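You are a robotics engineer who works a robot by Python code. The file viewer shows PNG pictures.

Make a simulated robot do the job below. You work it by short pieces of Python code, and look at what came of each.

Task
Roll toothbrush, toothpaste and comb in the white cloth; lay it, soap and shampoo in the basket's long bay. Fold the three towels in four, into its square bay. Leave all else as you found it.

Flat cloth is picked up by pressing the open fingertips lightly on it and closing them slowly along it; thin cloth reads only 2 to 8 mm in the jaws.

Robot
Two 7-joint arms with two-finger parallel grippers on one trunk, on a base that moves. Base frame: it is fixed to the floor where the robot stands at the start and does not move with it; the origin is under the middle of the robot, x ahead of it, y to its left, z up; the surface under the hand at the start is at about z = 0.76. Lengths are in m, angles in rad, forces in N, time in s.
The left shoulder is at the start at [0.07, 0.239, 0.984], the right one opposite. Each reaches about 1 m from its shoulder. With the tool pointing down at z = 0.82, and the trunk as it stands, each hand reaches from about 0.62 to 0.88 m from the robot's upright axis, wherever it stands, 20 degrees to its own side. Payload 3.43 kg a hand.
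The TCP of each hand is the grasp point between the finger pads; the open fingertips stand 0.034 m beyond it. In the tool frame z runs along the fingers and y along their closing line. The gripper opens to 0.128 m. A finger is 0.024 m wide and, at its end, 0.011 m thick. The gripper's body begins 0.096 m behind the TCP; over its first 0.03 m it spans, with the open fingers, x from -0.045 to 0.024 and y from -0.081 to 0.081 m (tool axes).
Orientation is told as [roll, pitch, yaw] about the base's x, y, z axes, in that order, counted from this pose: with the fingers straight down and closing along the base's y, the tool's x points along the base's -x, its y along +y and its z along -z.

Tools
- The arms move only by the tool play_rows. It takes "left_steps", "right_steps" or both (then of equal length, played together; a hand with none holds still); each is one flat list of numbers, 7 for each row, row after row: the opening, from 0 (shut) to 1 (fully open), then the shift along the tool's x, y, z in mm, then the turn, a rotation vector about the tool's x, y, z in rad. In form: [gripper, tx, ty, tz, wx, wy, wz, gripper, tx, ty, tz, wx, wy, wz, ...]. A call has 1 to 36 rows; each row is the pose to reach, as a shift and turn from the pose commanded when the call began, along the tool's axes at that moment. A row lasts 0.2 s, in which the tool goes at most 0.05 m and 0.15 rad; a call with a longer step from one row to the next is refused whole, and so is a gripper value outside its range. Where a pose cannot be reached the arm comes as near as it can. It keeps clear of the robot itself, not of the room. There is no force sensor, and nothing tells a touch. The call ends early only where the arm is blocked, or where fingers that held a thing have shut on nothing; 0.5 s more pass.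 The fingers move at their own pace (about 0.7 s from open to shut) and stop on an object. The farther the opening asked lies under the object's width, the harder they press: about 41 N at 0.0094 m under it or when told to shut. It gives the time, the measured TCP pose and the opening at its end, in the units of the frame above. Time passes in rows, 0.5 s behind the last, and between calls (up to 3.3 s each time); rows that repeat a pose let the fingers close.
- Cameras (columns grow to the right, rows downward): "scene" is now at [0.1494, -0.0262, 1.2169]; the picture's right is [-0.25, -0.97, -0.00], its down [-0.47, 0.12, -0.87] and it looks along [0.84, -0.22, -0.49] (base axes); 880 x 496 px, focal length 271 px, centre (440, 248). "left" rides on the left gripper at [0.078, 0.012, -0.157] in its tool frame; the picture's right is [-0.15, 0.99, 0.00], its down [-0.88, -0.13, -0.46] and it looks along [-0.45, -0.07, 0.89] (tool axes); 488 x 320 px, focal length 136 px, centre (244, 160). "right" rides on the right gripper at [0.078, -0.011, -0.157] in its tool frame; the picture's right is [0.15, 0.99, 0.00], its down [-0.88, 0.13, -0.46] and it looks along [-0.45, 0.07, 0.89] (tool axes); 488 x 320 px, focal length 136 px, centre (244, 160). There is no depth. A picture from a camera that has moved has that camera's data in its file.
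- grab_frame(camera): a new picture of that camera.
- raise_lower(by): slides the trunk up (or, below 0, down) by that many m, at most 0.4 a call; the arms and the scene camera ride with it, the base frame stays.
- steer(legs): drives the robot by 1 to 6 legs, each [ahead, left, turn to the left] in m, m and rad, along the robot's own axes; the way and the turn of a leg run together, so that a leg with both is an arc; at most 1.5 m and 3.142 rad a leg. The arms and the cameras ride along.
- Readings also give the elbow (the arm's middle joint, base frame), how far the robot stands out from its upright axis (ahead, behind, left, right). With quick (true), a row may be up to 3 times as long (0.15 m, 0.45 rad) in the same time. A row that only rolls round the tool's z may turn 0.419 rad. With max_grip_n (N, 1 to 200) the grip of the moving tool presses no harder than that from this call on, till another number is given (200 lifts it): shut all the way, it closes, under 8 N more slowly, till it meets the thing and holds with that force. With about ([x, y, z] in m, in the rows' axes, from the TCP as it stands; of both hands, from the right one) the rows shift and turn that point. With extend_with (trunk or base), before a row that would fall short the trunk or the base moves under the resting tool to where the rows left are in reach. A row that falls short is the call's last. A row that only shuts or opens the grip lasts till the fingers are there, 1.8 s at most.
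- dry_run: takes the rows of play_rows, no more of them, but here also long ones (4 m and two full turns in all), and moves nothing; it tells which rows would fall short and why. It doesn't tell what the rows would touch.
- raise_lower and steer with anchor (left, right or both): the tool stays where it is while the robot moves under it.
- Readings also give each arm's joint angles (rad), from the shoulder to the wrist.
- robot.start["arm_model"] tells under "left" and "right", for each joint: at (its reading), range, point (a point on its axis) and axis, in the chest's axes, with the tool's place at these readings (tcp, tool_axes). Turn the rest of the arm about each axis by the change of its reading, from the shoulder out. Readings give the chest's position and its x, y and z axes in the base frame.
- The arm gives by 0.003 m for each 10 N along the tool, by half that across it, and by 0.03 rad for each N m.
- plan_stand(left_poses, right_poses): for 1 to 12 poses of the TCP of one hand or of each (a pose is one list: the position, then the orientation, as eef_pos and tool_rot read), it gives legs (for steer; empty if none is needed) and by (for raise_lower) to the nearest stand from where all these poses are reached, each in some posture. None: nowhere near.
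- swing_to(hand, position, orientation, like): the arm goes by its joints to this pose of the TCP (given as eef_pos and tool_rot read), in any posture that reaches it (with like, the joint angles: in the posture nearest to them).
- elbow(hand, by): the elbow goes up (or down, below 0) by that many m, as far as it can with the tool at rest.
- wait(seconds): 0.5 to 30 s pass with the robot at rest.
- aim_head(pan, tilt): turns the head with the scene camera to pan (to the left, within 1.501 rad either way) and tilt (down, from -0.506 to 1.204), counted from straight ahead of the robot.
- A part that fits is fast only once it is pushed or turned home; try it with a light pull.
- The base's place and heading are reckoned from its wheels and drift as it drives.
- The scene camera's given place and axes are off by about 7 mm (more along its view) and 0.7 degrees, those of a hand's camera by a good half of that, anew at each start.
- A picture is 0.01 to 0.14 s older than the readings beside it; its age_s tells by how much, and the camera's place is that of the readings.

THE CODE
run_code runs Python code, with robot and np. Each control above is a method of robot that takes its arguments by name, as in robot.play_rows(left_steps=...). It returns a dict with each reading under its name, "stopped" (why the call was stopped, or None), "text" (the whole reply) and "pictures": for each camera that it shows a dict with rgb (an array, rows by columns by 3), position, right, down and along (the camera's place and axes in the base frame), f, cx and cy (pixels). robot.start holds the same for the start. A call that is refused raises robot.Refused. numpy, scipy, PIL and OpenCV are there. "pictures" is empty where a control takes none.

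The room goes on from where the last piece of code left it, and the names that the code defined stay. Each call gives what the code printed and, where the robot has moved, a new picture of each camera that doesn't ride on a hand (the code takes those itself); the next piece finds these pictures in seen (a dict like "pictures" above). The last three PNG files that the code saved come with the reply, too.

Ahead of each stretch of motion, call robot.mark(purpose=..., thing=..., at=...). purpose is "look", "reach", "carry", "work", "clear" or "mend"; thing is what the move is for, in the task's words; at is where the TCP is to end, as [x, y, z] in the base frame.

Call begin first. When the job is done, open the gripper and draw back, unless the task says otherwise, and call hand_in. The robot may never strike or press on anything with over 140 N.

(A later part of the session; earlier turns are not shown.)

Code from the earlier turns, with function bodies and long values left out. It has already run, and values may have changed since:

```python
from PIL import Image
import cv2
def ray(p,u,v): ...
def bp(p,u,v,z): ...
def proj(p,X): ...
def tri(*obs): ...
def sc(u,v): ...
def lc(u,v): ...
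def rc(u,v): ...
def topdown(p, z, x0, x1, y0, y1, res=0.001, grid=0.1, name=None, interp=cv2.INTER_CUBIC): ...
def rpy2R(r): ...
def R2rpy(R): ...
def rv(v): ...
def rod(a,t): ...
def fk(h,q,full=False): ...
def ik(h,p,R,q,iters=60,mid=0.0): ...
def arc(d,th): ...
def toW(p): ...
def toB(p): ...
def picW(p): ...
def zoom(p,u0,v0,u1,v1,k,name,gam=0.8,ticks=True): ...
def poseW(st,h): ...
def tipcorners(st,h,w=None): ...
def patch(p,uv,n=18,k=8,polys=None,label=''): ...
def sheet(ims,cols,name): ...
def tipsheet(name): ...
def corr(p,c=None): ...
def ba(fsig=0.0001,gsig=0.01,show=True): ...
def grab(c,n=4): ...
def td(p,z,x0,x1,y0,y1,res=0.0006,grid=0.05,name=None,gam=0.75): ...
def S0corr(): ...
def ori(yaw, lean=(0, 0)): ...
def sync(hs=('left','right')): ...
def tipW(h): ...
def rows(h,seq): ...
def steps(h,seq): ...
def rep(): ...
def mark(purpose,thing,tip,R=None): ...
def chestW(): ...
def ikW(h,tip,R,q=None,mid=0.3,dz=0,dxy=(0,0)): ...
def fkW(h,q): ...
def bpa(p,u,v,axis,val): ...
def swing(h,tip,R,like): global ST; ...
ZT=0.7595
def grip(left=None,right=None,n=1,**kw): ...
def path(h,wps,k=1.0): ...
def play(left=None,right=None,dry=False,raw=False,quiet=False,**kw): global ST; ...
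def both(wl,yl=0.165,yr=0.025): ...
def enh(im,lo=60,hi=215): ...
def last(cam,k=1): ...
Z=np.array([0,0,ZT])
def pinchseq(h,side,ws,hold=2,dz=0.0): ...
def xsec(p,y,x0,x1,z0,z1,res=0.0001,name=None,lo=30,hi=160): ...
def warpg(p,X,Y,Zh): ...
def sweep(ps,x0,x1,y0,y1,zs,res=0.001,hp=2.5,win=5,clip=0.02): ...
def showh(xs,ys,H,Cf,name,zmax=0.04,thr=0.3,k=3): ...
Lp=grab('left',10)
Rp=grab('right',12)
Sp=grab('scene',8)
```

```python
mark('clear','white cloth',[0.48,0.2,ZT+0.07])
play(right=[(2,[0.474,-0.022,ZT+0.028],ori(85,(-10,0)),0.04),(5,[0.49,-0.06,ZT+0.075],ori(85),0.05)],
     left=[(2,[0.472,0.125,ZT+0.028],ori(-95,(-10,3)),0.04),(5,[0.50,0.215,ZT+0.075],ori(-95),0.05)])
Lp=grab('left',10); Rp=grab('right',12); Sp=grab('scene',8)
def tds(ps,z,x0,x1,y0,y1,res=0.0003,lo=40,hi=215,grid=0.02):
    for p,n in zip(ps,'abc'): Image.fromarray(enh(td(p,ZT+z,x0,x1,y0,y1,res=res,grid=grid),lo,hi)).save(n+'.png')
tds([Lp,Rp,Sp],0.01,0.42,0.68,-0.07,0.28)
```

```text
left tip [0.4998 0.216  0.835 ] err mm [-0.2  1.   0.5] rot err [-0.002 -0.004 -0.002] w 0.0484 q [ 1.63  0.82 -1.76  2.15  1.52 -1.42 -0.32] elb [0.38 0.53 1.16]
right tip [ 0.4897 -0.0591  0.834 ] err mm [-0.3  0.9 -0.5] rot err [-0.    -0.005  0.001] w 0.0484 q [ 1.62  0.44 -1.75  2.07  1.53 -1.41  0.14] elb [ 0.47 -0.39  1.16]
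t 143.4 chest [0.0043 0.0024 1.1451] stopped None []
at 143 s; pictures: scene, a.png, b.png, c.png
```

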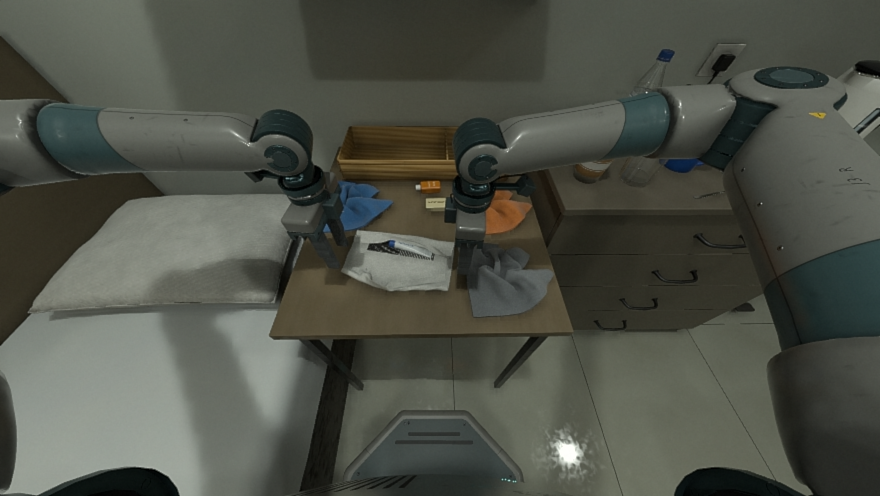

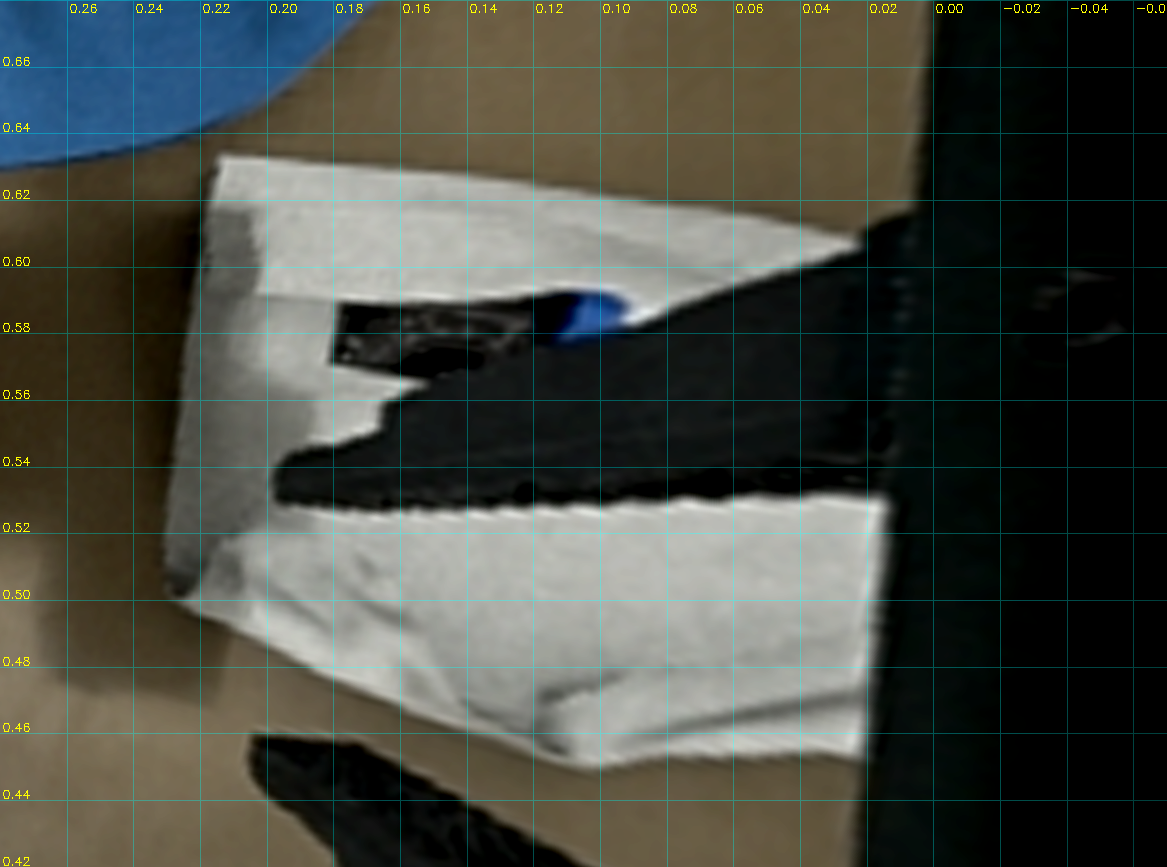

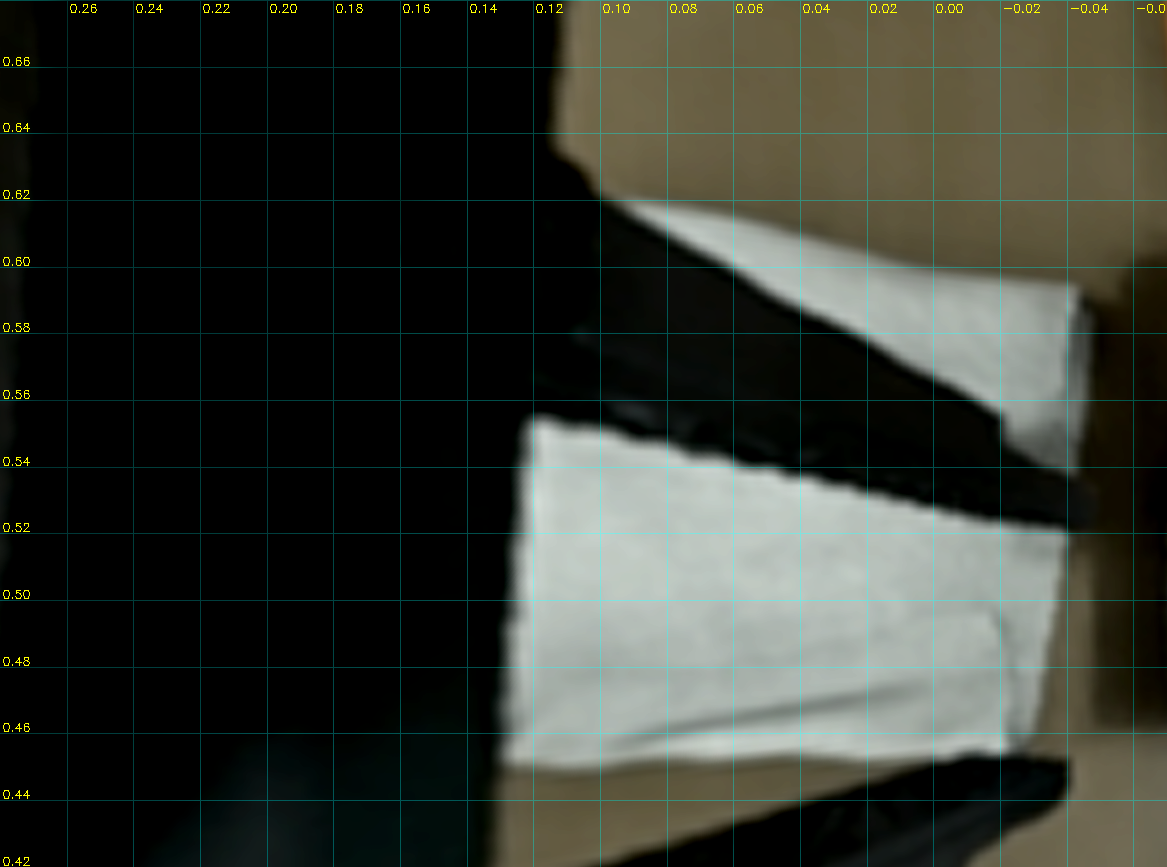

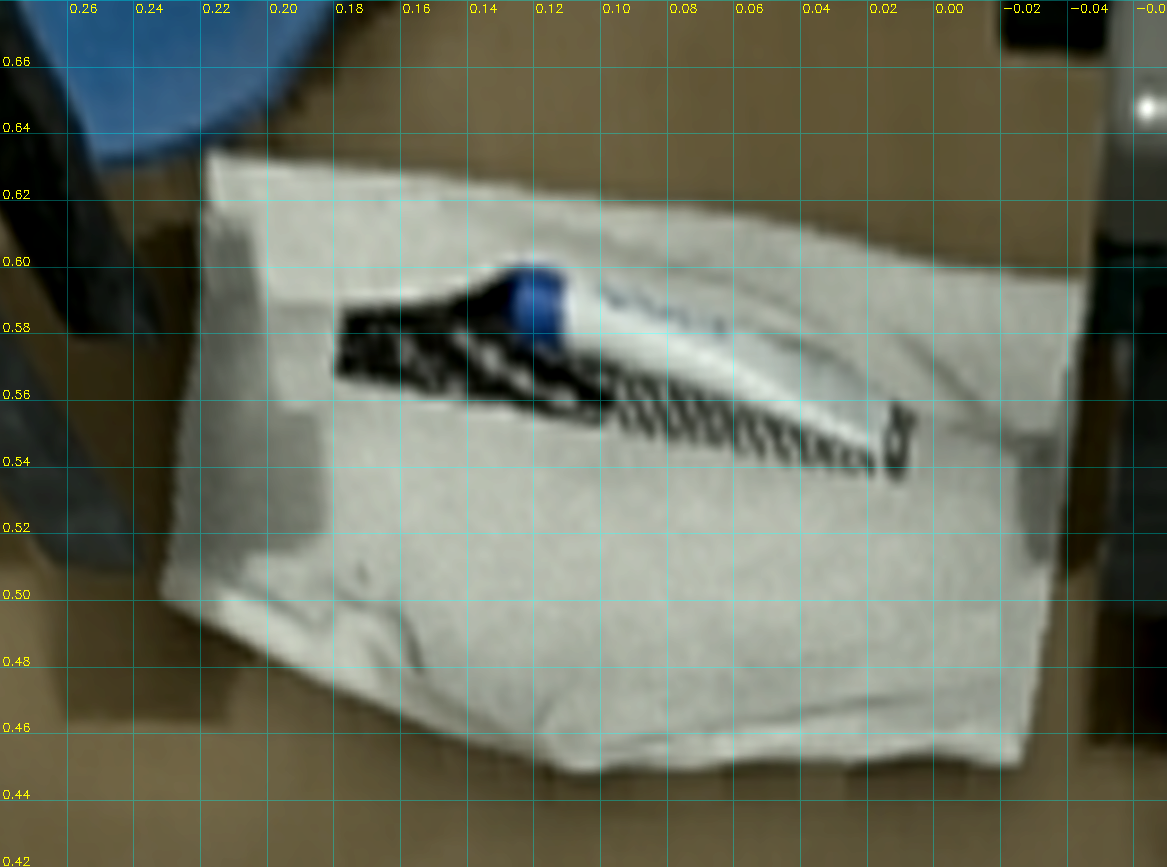

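```python
mark('mend','white cloth',[0.605,0.21,ZT+0.01])
play(right=[(13,[0.55,-0.028,ZT+0.045],ori(-7),0.045)],left=[(13,[0.607,0.21,ZT+0.05],ori(-7),0.045)])
Lq,Rq=Lp,Rp
Lp=grab('left',16); Rp=grab('right',16); Sp=grab('scene',8)
Image.fromarray(enh(zoom(Lp,150,60,290,200,7,None),20,225)).save('a.png');Image.fromarray(enh(zoom(Rp,205,70,345,210,7,None),20,225)).save('b.png')
```

```text
left tip [0.6069 0.21   0.8096] err mm [-0.1  0.   0.1] rot err [-0.    -0.003 -0.004] w 0.0455 q [ 1.57  0.69 -1.73  1.78  1.53 -1.41  0.97] elb [0.42 0.49 1.14]
right tip [ 0.5498 -0.0269  0.8047] err mm [-0.2  1.1  0.2] rot err [-0.002 -0.002 -0.004] w 0.0455 q [ 1.56  0.35 -1.73  1.83  1.51 -1.41  1.61] elb [ 0.48 -0.36  1.13]
t 146.8 chest [0.0047 0.0024 1.1426] stopped None []
at 147 s; pictures: scene, a.png, b.png
```

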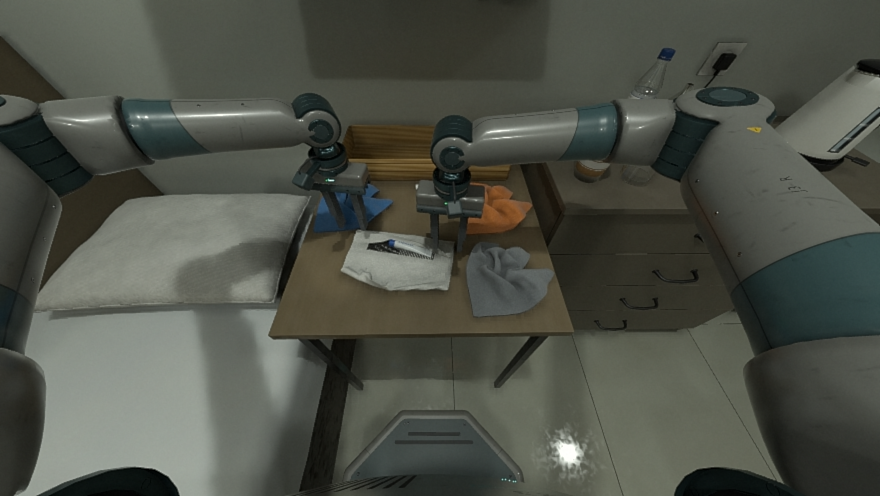

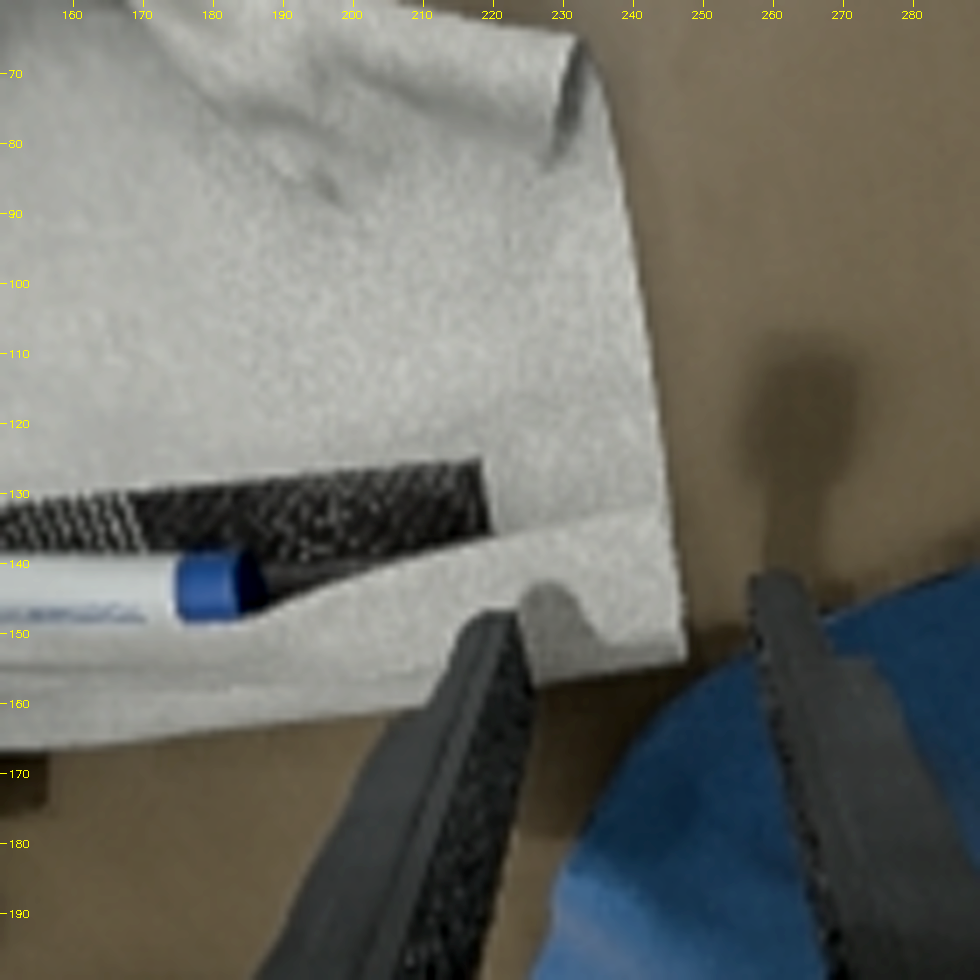

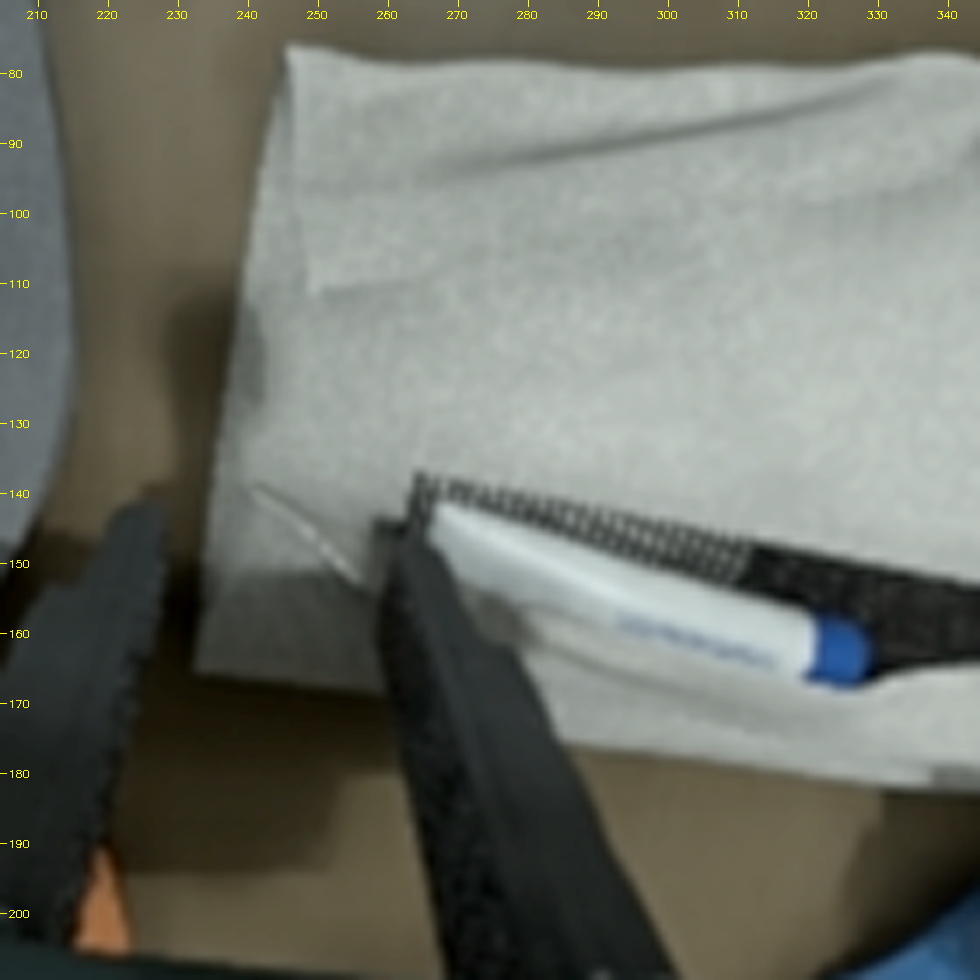

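```python
def tdo(p,x,y,z): 
    u,v=proj(p,np.array([x,y,ZT+z])); return (p,u,v)
L3,R3=last('left',3),last('right',3)
print('flap R corner',tri((Rp,241,138.5),tdo(R3,0.541,-0.031,0.012)))
print('tail R corner',tri((Rp,248.8,111),tdo(Rq,0.497,-0.018,0.01)))
print('far fold L',tri((Lp,247.5,153.5),tdo(Lq,0.633,0.2145,0.01),tdo(L3,0.632,0.215,0.012)))
print('hem fold L',tri((Lp,244.5,131.5),tdo(L3,0.59,0.219,0.012)))
print('comb near L',tri((Lp,218.3,125.2),tdo(Lq,0.571,0.1815,0.01),tdo(L3,0.569,0.18,0.012)))
print('comb near R',tri((Rp,264,137),tdo(R3,0.538,0.005,0.012)))
print('tail L corner',tri((Lp,198.5,89),tdo(L3,0.519,0.169,0.012)))
ims=[]
for p in [Lp,Lq,L3,Sp]:
    ims.append(cv2.resize(enh(td(p,ZT+0.012,0.57,0.65,0.14,0.24,res=0.0002,grid=0.02),130,205),(500,400)))
sheet(ims,2,'a.png')
```

```text
flap R corner (array([ 0.5406, -0.0313,  0.7724]), [array([0. , 0.1]), array([ 0.1, -0. ])])
tail R corner (array([ 0.4967, -0.0197,  0.7729]), [array([0. , 0.2]), array([ 0.1, -0. ])])
far fold L (array([0.6323, 0.2151, 0.7712]), [array([-0.2, -0. ]), array([ 0. , -0.1]), array([ 0.1, -0.2])])
hem fold L (array([0.5952, 0.2198, 0.7605]), [array([-0.2,  0.1]), array([-0.1, -0.3])])
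comb near L (array([0.5719, 0.1796, 0.7641]), [array([-0.7,  0.2]), array([-0.1, -0.2]), array([ 0.1, -0.6])])
comb near R (array([0.5397, 0.0083, 0.7652]), [array([0. , 0.1]), array([ 0.1, -0. ])])
tail L corner (array([0.5161, 0.1753, 0.7892]), [array([-1.6,  1.1]), array([-0.9, -1.9])])
at 147 s; pictures: a.png
```

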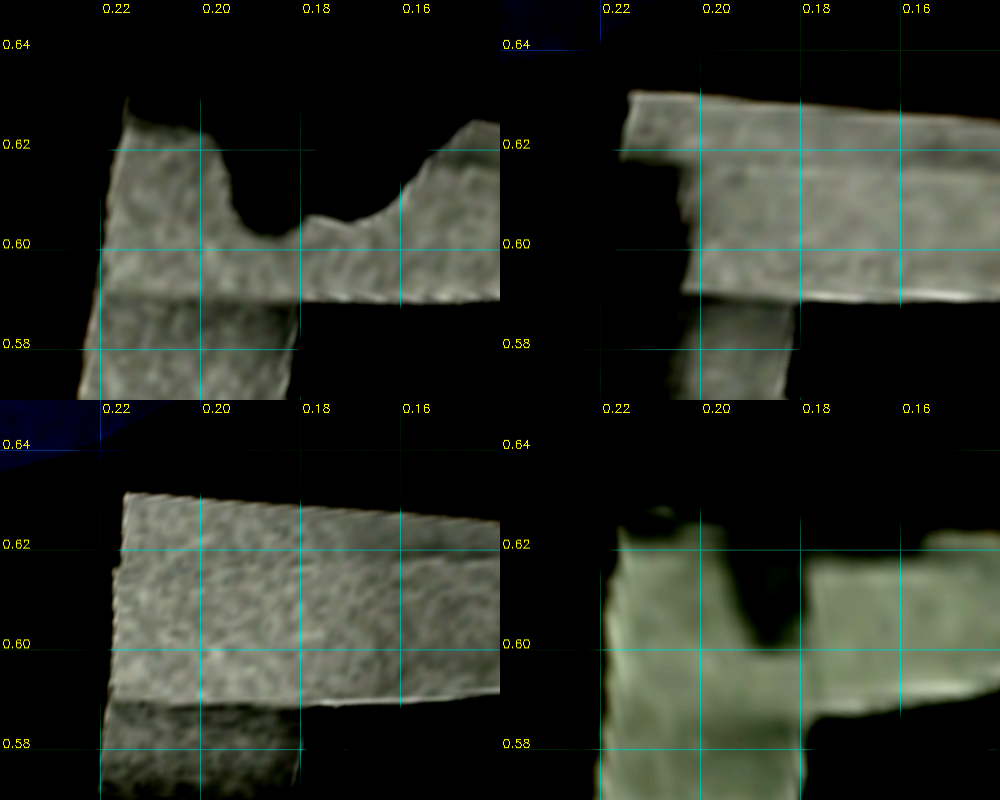

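```python
mark('mend','white cloth',[0.565,0.212,ZT+0.008])
play(left=[(4,[0.636,0.2,ZT+0.034],None,0.0),(2,[0.633,0.202,ZT+0.0135],None,None),(3,[0.60,0.206,ZT+0.011],None,None),(3,[0.555,0.212,ZT+0.0075],None,None),(3,[0.556,0.212,ZT+0.04],None,0.02)],
     right=[(4,[0.549,-0.028,ZT+0.03],None,0.036),(4,[0.549,-0.028,ZT+0.005],None,None),(2,None,None,None),(4,[0.549,-0.024,ZT+0.005],None,0.012),(2,None,None,0.0)])
Lq,Rq=Lp,Rp
Lp=grab('left',16); Rp=grab('right',10); Sp=grab('scene',8)
Image.fromarray(enh(zoom(Lp,150,80,290,220,7,None),20,225)).save('a.png');Image.fromarray(enh(zoom(Rp,205,70,345,210,7,None),20,225)).save('b.png');Image.fromarray(enh(zoom(Sp,320,200,470,300,8,None),50,225)).save('c.png')
```

```text
left tip [0.5555 0.2122 0.7997] err mm [-0.5  0.2  0.2] rot err [-0.003 -0.003 -0.002] w 0.02 q [ 1.55  0.75 -1.75  1.96  1.48 -1.39  1.09] elb [0.4  0.51 1.13]
right tip [ 0.549  -0.0228  0.7646] err mm [0.  1.2 0.1] rot err [-0.003 -0.005  0.   ] w 0.0012 q [ 1.49  0.34 -1.76  1.8   1.44 -1.38  1.61] elb [ 0.48 -0.35  1.11]
t 150.8 chest [0.0045 0.0025 1.1451] stopped None []
at 151 s; pictures: scene, a.png, b.png, c.png
```

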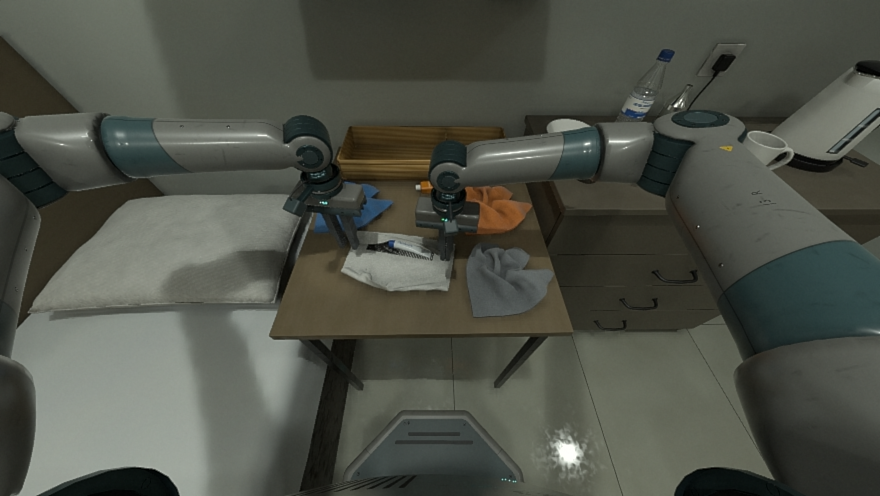

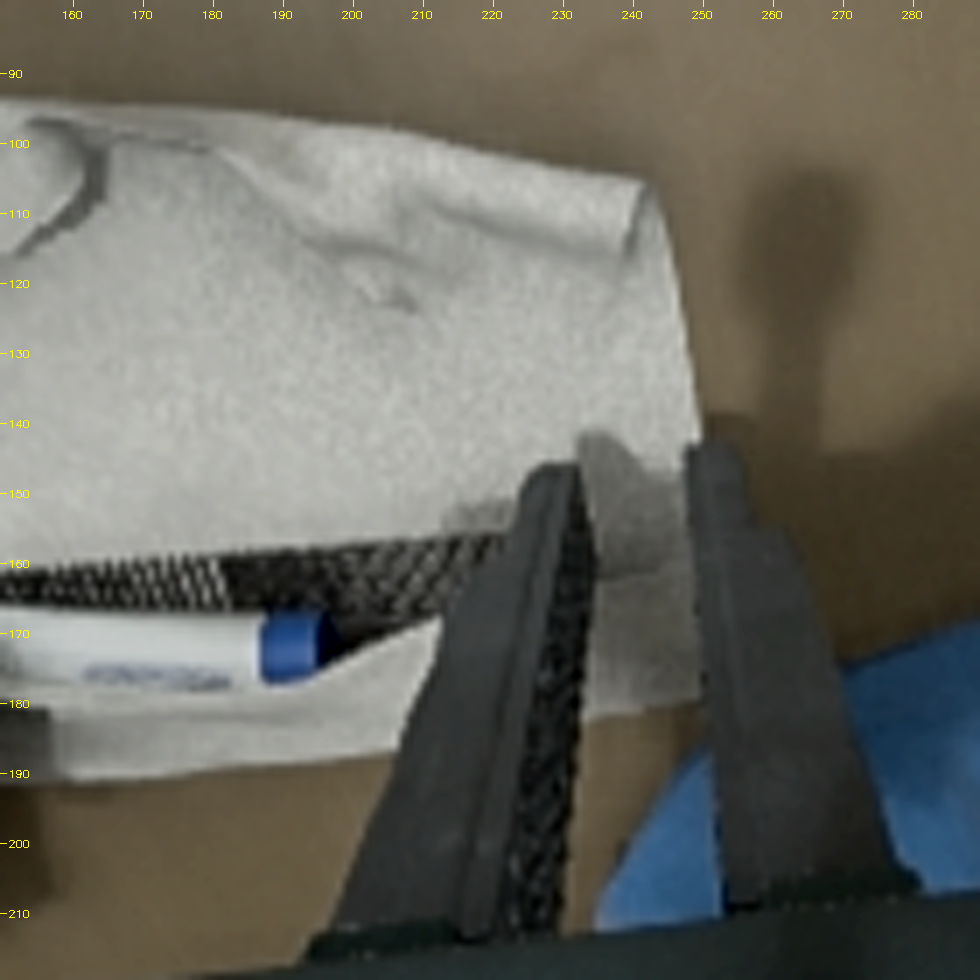

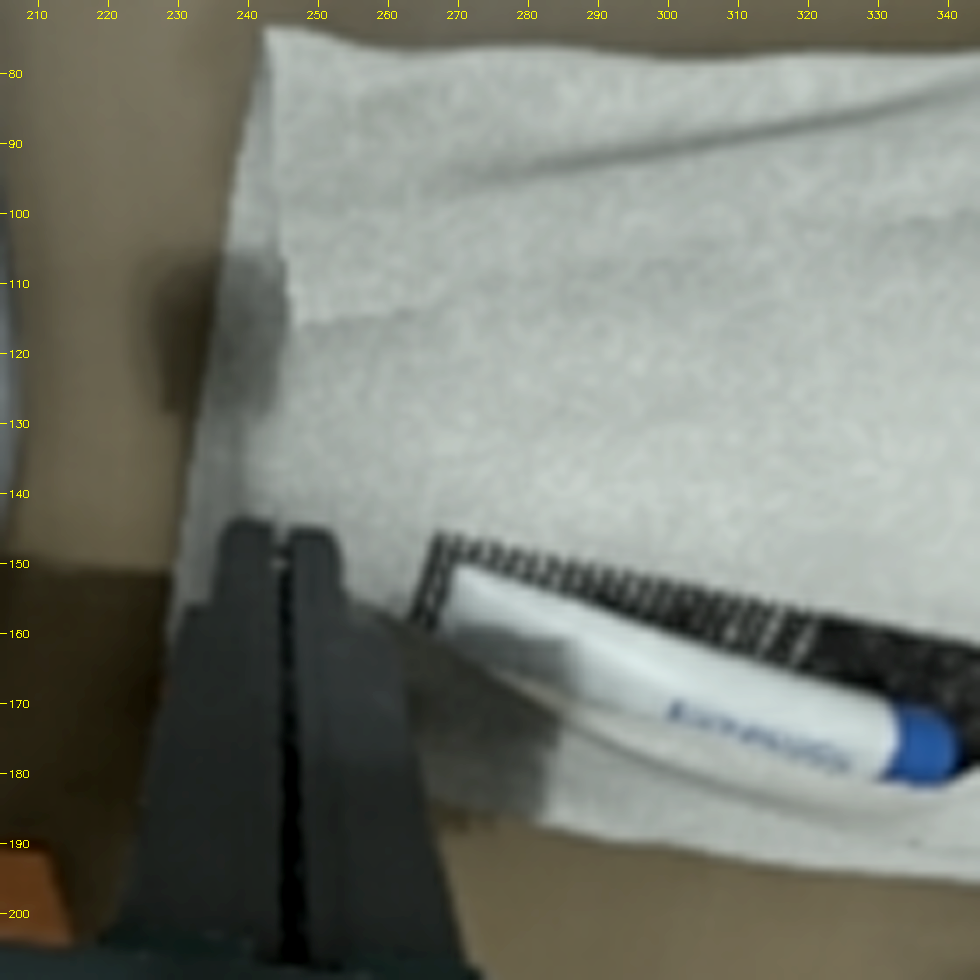

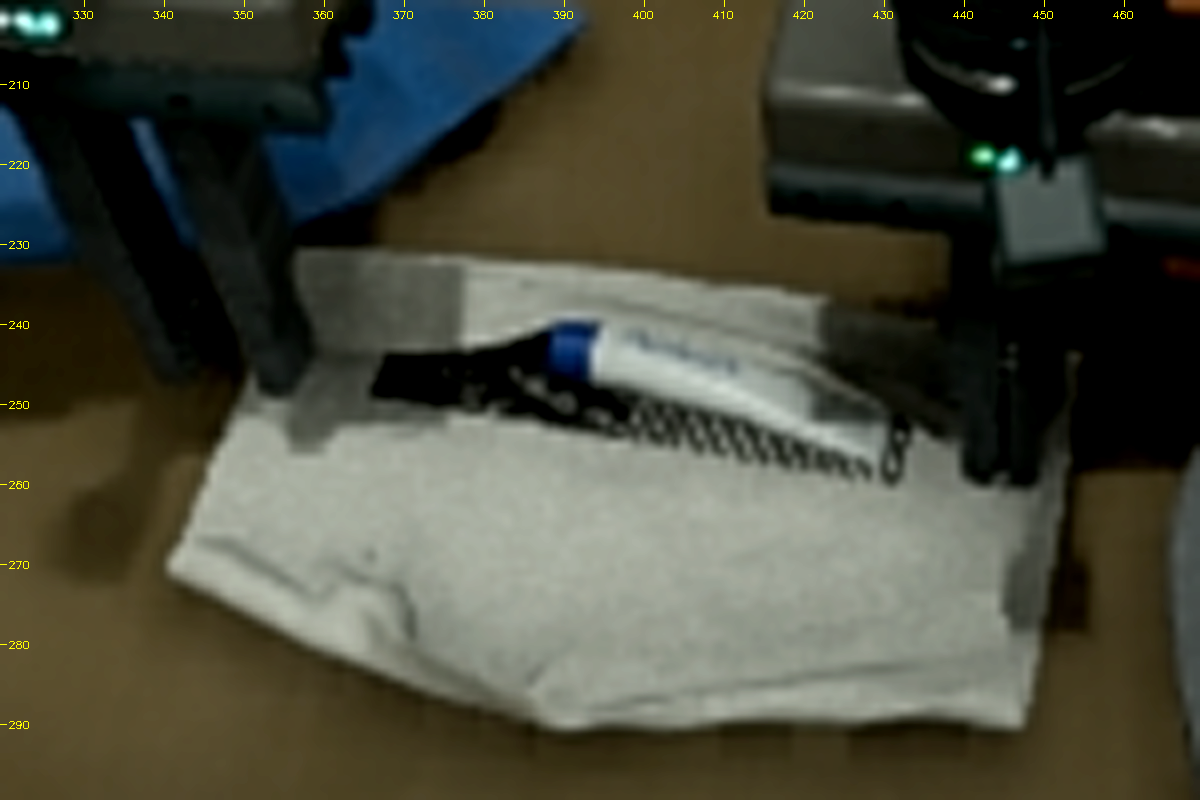

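```python
mark('mend','white cloth',[0.56,0.215,ZT+0.004])
play(left=[(4,[0.63,0.208,ZT+0.032],None,0.0),(3,[0.633,0.208,ZT+0.0042],None,None),(3,[0.60,0.211,ZT+0.0042],None,None),(3,[0.555,0.216,ZT+0.0042],None,None),(3,[0.56,0.212,ZT+0.04],None,0.036)])
Lq=Lp
Lp=grab('left',16); Rp=grab('right',10); Sp=grab('scene',8)
Image.fromarray(enh(zoom(Lp,150,80,290,220,7,None),20,225)).save('a.png');Image.fromarray(enh(zoom(Sp,320,200,470,300,8,None),50,225)).save('c.png')
```

```text
left tip [0.5601 0.2125 0.8   ] err mm [0.1 0.5 0.5] rot err [ 0.001 -0.005 -0.002] w 0.036 q [ 1.55  0.75 -1.74  1.94  1.48 -1.4   1.08] elb [0.4  0.51 1.13]
right tip [ 0.549  -0.0229  0.7646] err mm [0.  1.1 0.1] rot err [-0.003 -0.005  0.   ] w 0.0012 q [ 1.49  0.34 -1.76  1.8   1.44 -1.38  1.61] elb [ 0.48 -0.35  1.11]
t 154.4 chest [0.0045 0.0025 1.1454] stopped None []
at 154 s; pictures: scene, a.png, c.png
```

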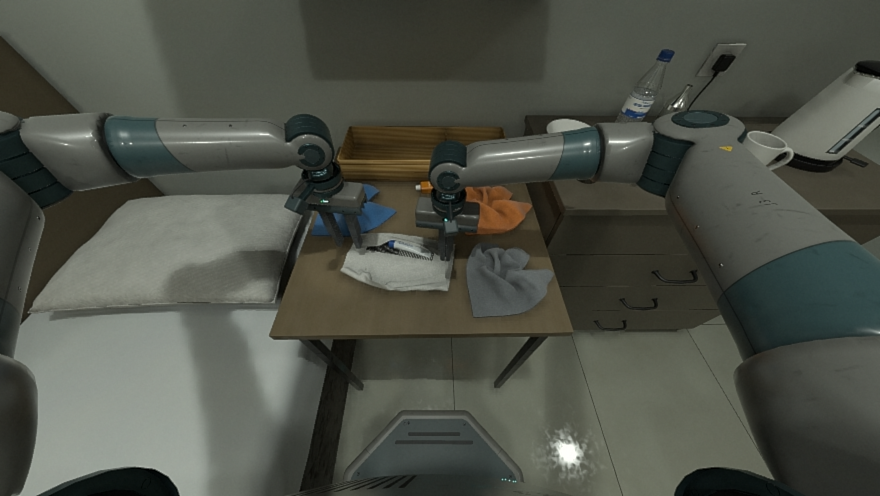

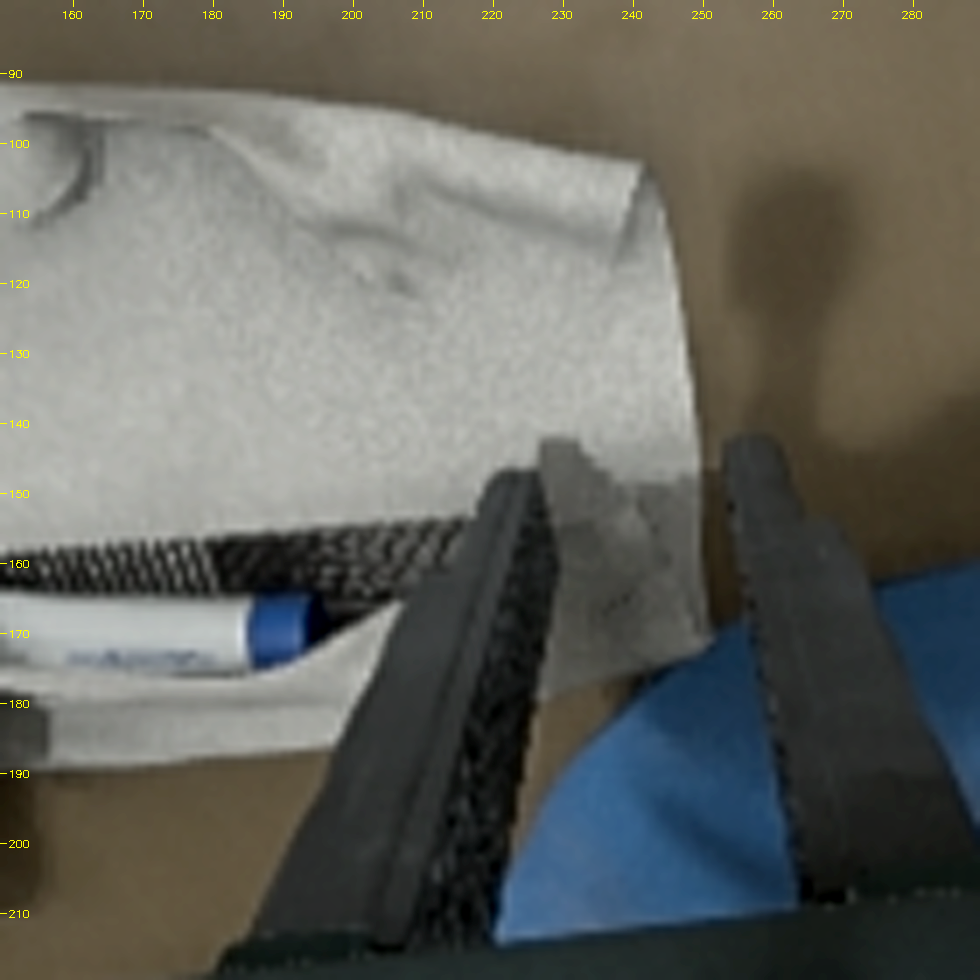

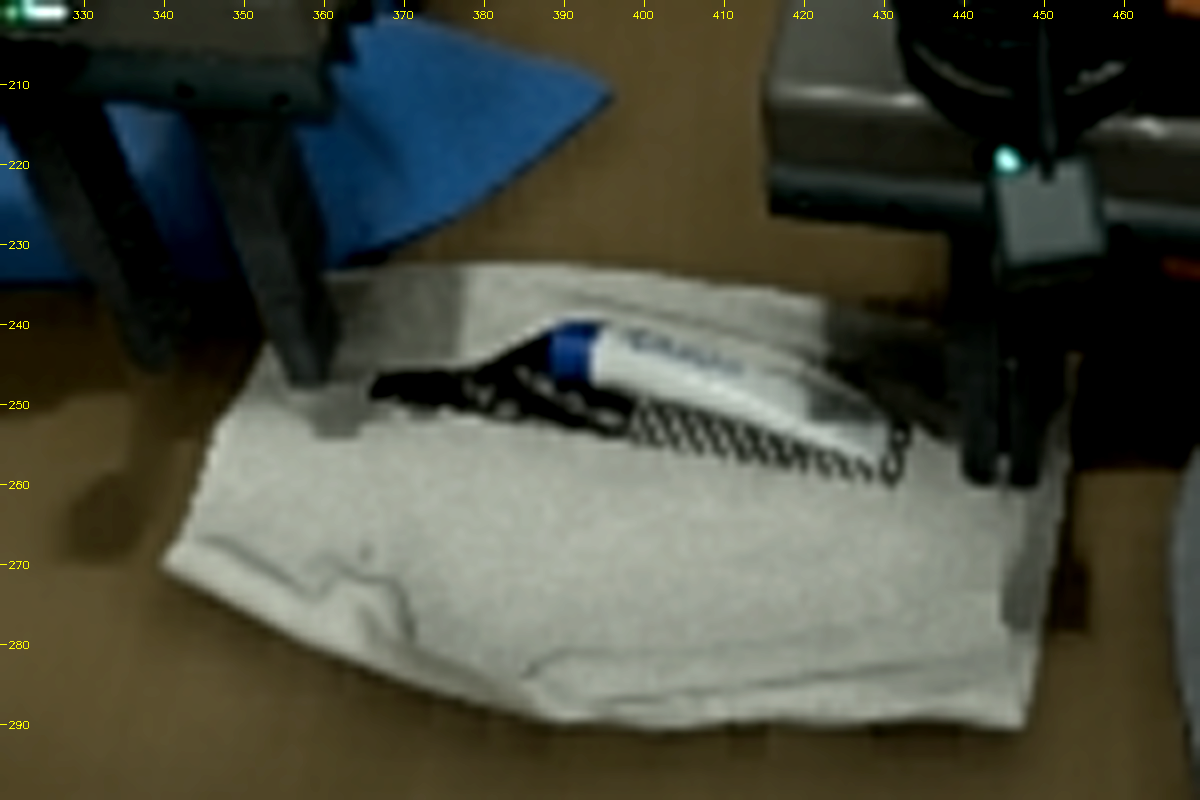

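```python
Lp=grab('left',40); Sp=grab('scene',30)
a=enh(td(Lp,ZT+0.008,0.54,0.65,0.13,0.25,res=0.00018,grid=0.02),85,165); b=enh(td(Sp,ZT+0.008,0.54,0.65,0.13,0.25,res=0.00018,grid=0.02),70,190)
sheet([a,b],2,'a.png')
```

```text
at 154 s; pictures: a.png
```

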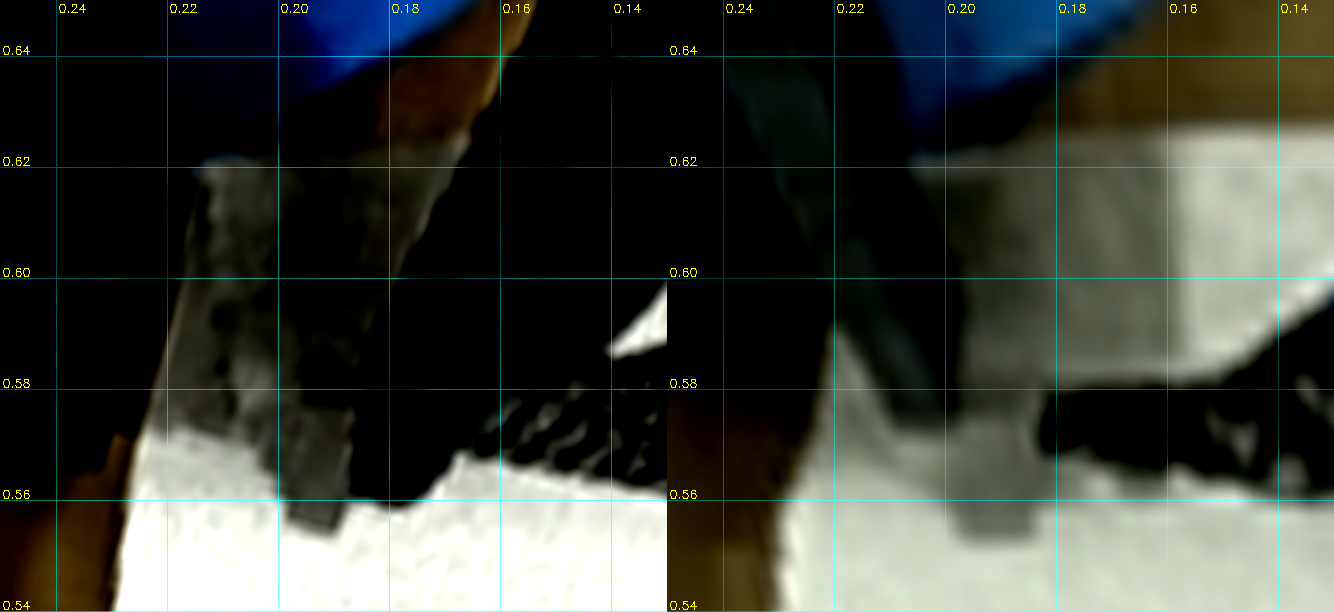

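```python
mark('mend','white cloth',[0.586,0.203,ZT+0.004])
play(left=[(2,[0.584,0.209,ZT+0.025],None,0.028),(3,[0.586,0.209,ZT+0.0035],None,None)])
play(left=pinchseq('left',-1,[0.02,0.012,0.0],hold=1),raw=True)
Lp=grab('left',10)
Image.fromarray(enh(zoom(Lp,190,100,290,200,9,None),20,225)).save('a.png')
```

```text
left tip [0.5864 0.2092 0.7641] err mm [0.4 0.2 1.1] rot err [-0.    -0.003 -0.002] w 0.0278 q [ 1.5   0.7  -1.77  1.83  1.45 -1.34  1.02] elb [0.42 0.49 1.12]
right tip [ 0.5489 -0.023   0.7647] err mm [-0.1  1.   0.2] rot err [-0.003 -0.005  0.   ] w 0.0012 q [ 1.49  0.34 -1.76  1.8   1.44 -1.38  1.61] elb [ 0.48 -0.35  1.11]
t 155.7 chest [0.0045 0.0025 1.1451] stopped None []
left tip [0.5845 0.1976 0.7634] err mm [-0.1 -0.1  0.4] rot err [-0.002 -0.002 -0.002] w 0.0014 q [ 1.5   0.68 -1.77  1.83  1.45 -1.35  1.04] elb [0.42 0.49 1.11]
right tip [ 0.549  -0.0229  0.7646] err mm [0.  1.1 0.1] rot err [-0.001 -0.005  0.   ] w 0.0012 q [ 1.49  0.34 -1.76  1.8   1.44 -1.38  1.61] elb [ 0.48 -0.35  1.11]
t 157.6 chest [0.0046 0.0024 1.1451] stopped None []
at 158 s; pictures: scene, a.png
```

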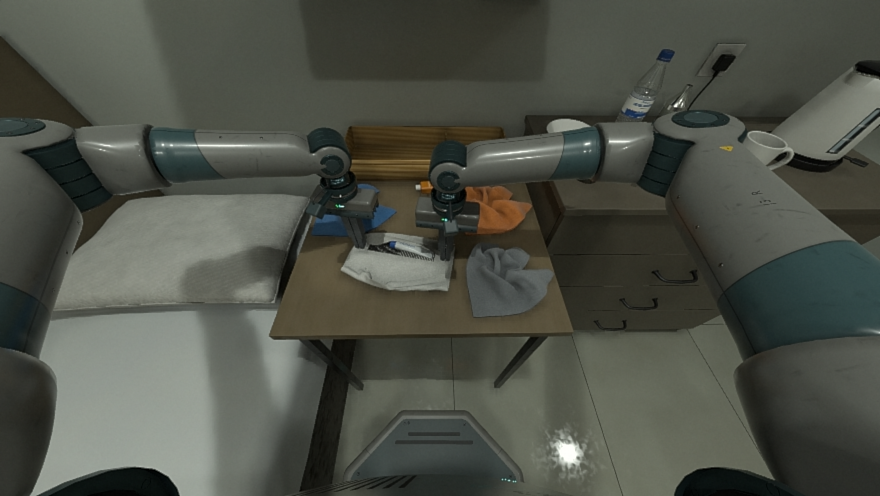

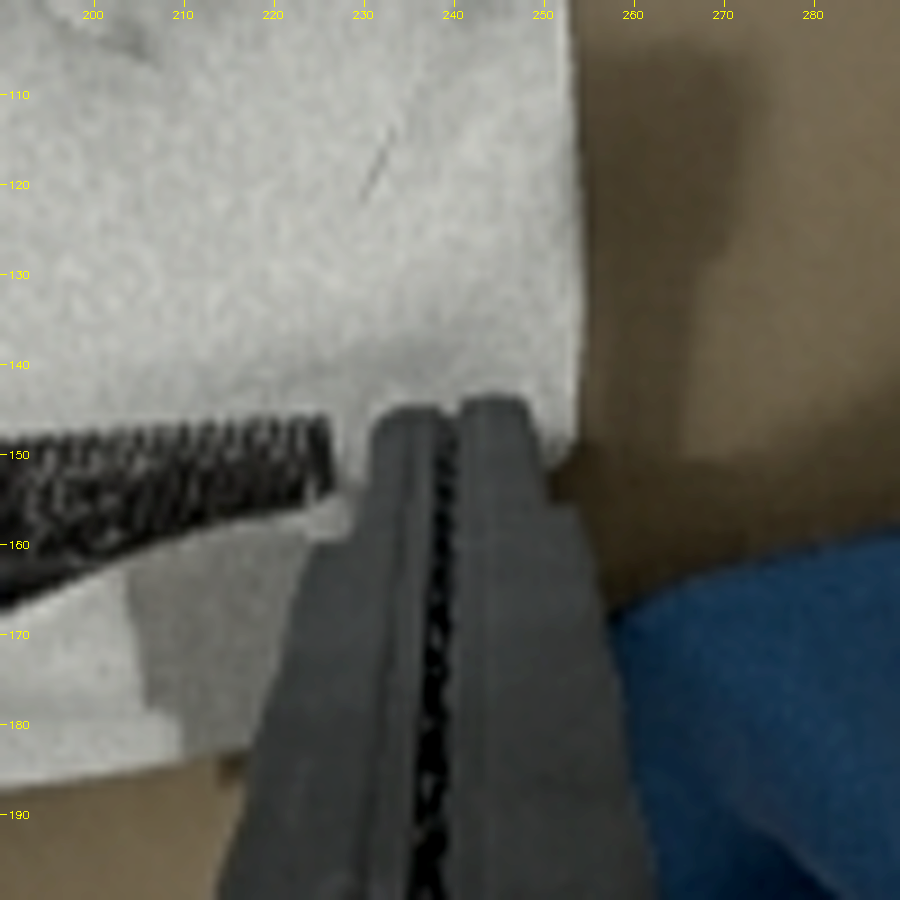

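```python
mark('work','white cloth',[0.56,0.215,ZT+0.012])
play(left=[(5,[0.588,0.209,ZT+0.035],None,None)],right=[(5,[0.549,-0.038,ZT+0.04],None,None)])
Lp=grab('left',10); Rp=grab('right',10); Sp=grab('scene',8)
Image.fromarray(enh(zoom(Lp,150,80,290,220,7,None),20,225)).save('a.png');Image.fromarray(enh(zoom(Rp,205,70,345,210,7,None),20,225)).save('b.png');Image.fromarray(enh(zoom(Sp,320,200,470,300,8,None),50,225)).save('c.png')
```

```text
left tip [0.5878 0.2077 0.7956] err mm [-0.2 -1.3  1.1] rot err [-0.005  0.001 -0.004] w 0.0014 q [ 1.55  0.71 -1.75  1.84  1.5  -1.38  1.01] elb [0.42 0.5  1.13]
right tip [ 0.549  -0.0355  0.8005] err mm [0.  2.5 1. ] rot err [0.007 0.001 0.002] w 0.0012 q [ 1.55  0.38 -1.74  1.84  1.5  -1.4   1.6 ] elb [ 0.48 -0.36  1.13]
t 159.2 chest [0.0046 0.0022 1.1458] stopped None []
at 159 s; pictures: scene, a.png, b.png, c.png
```

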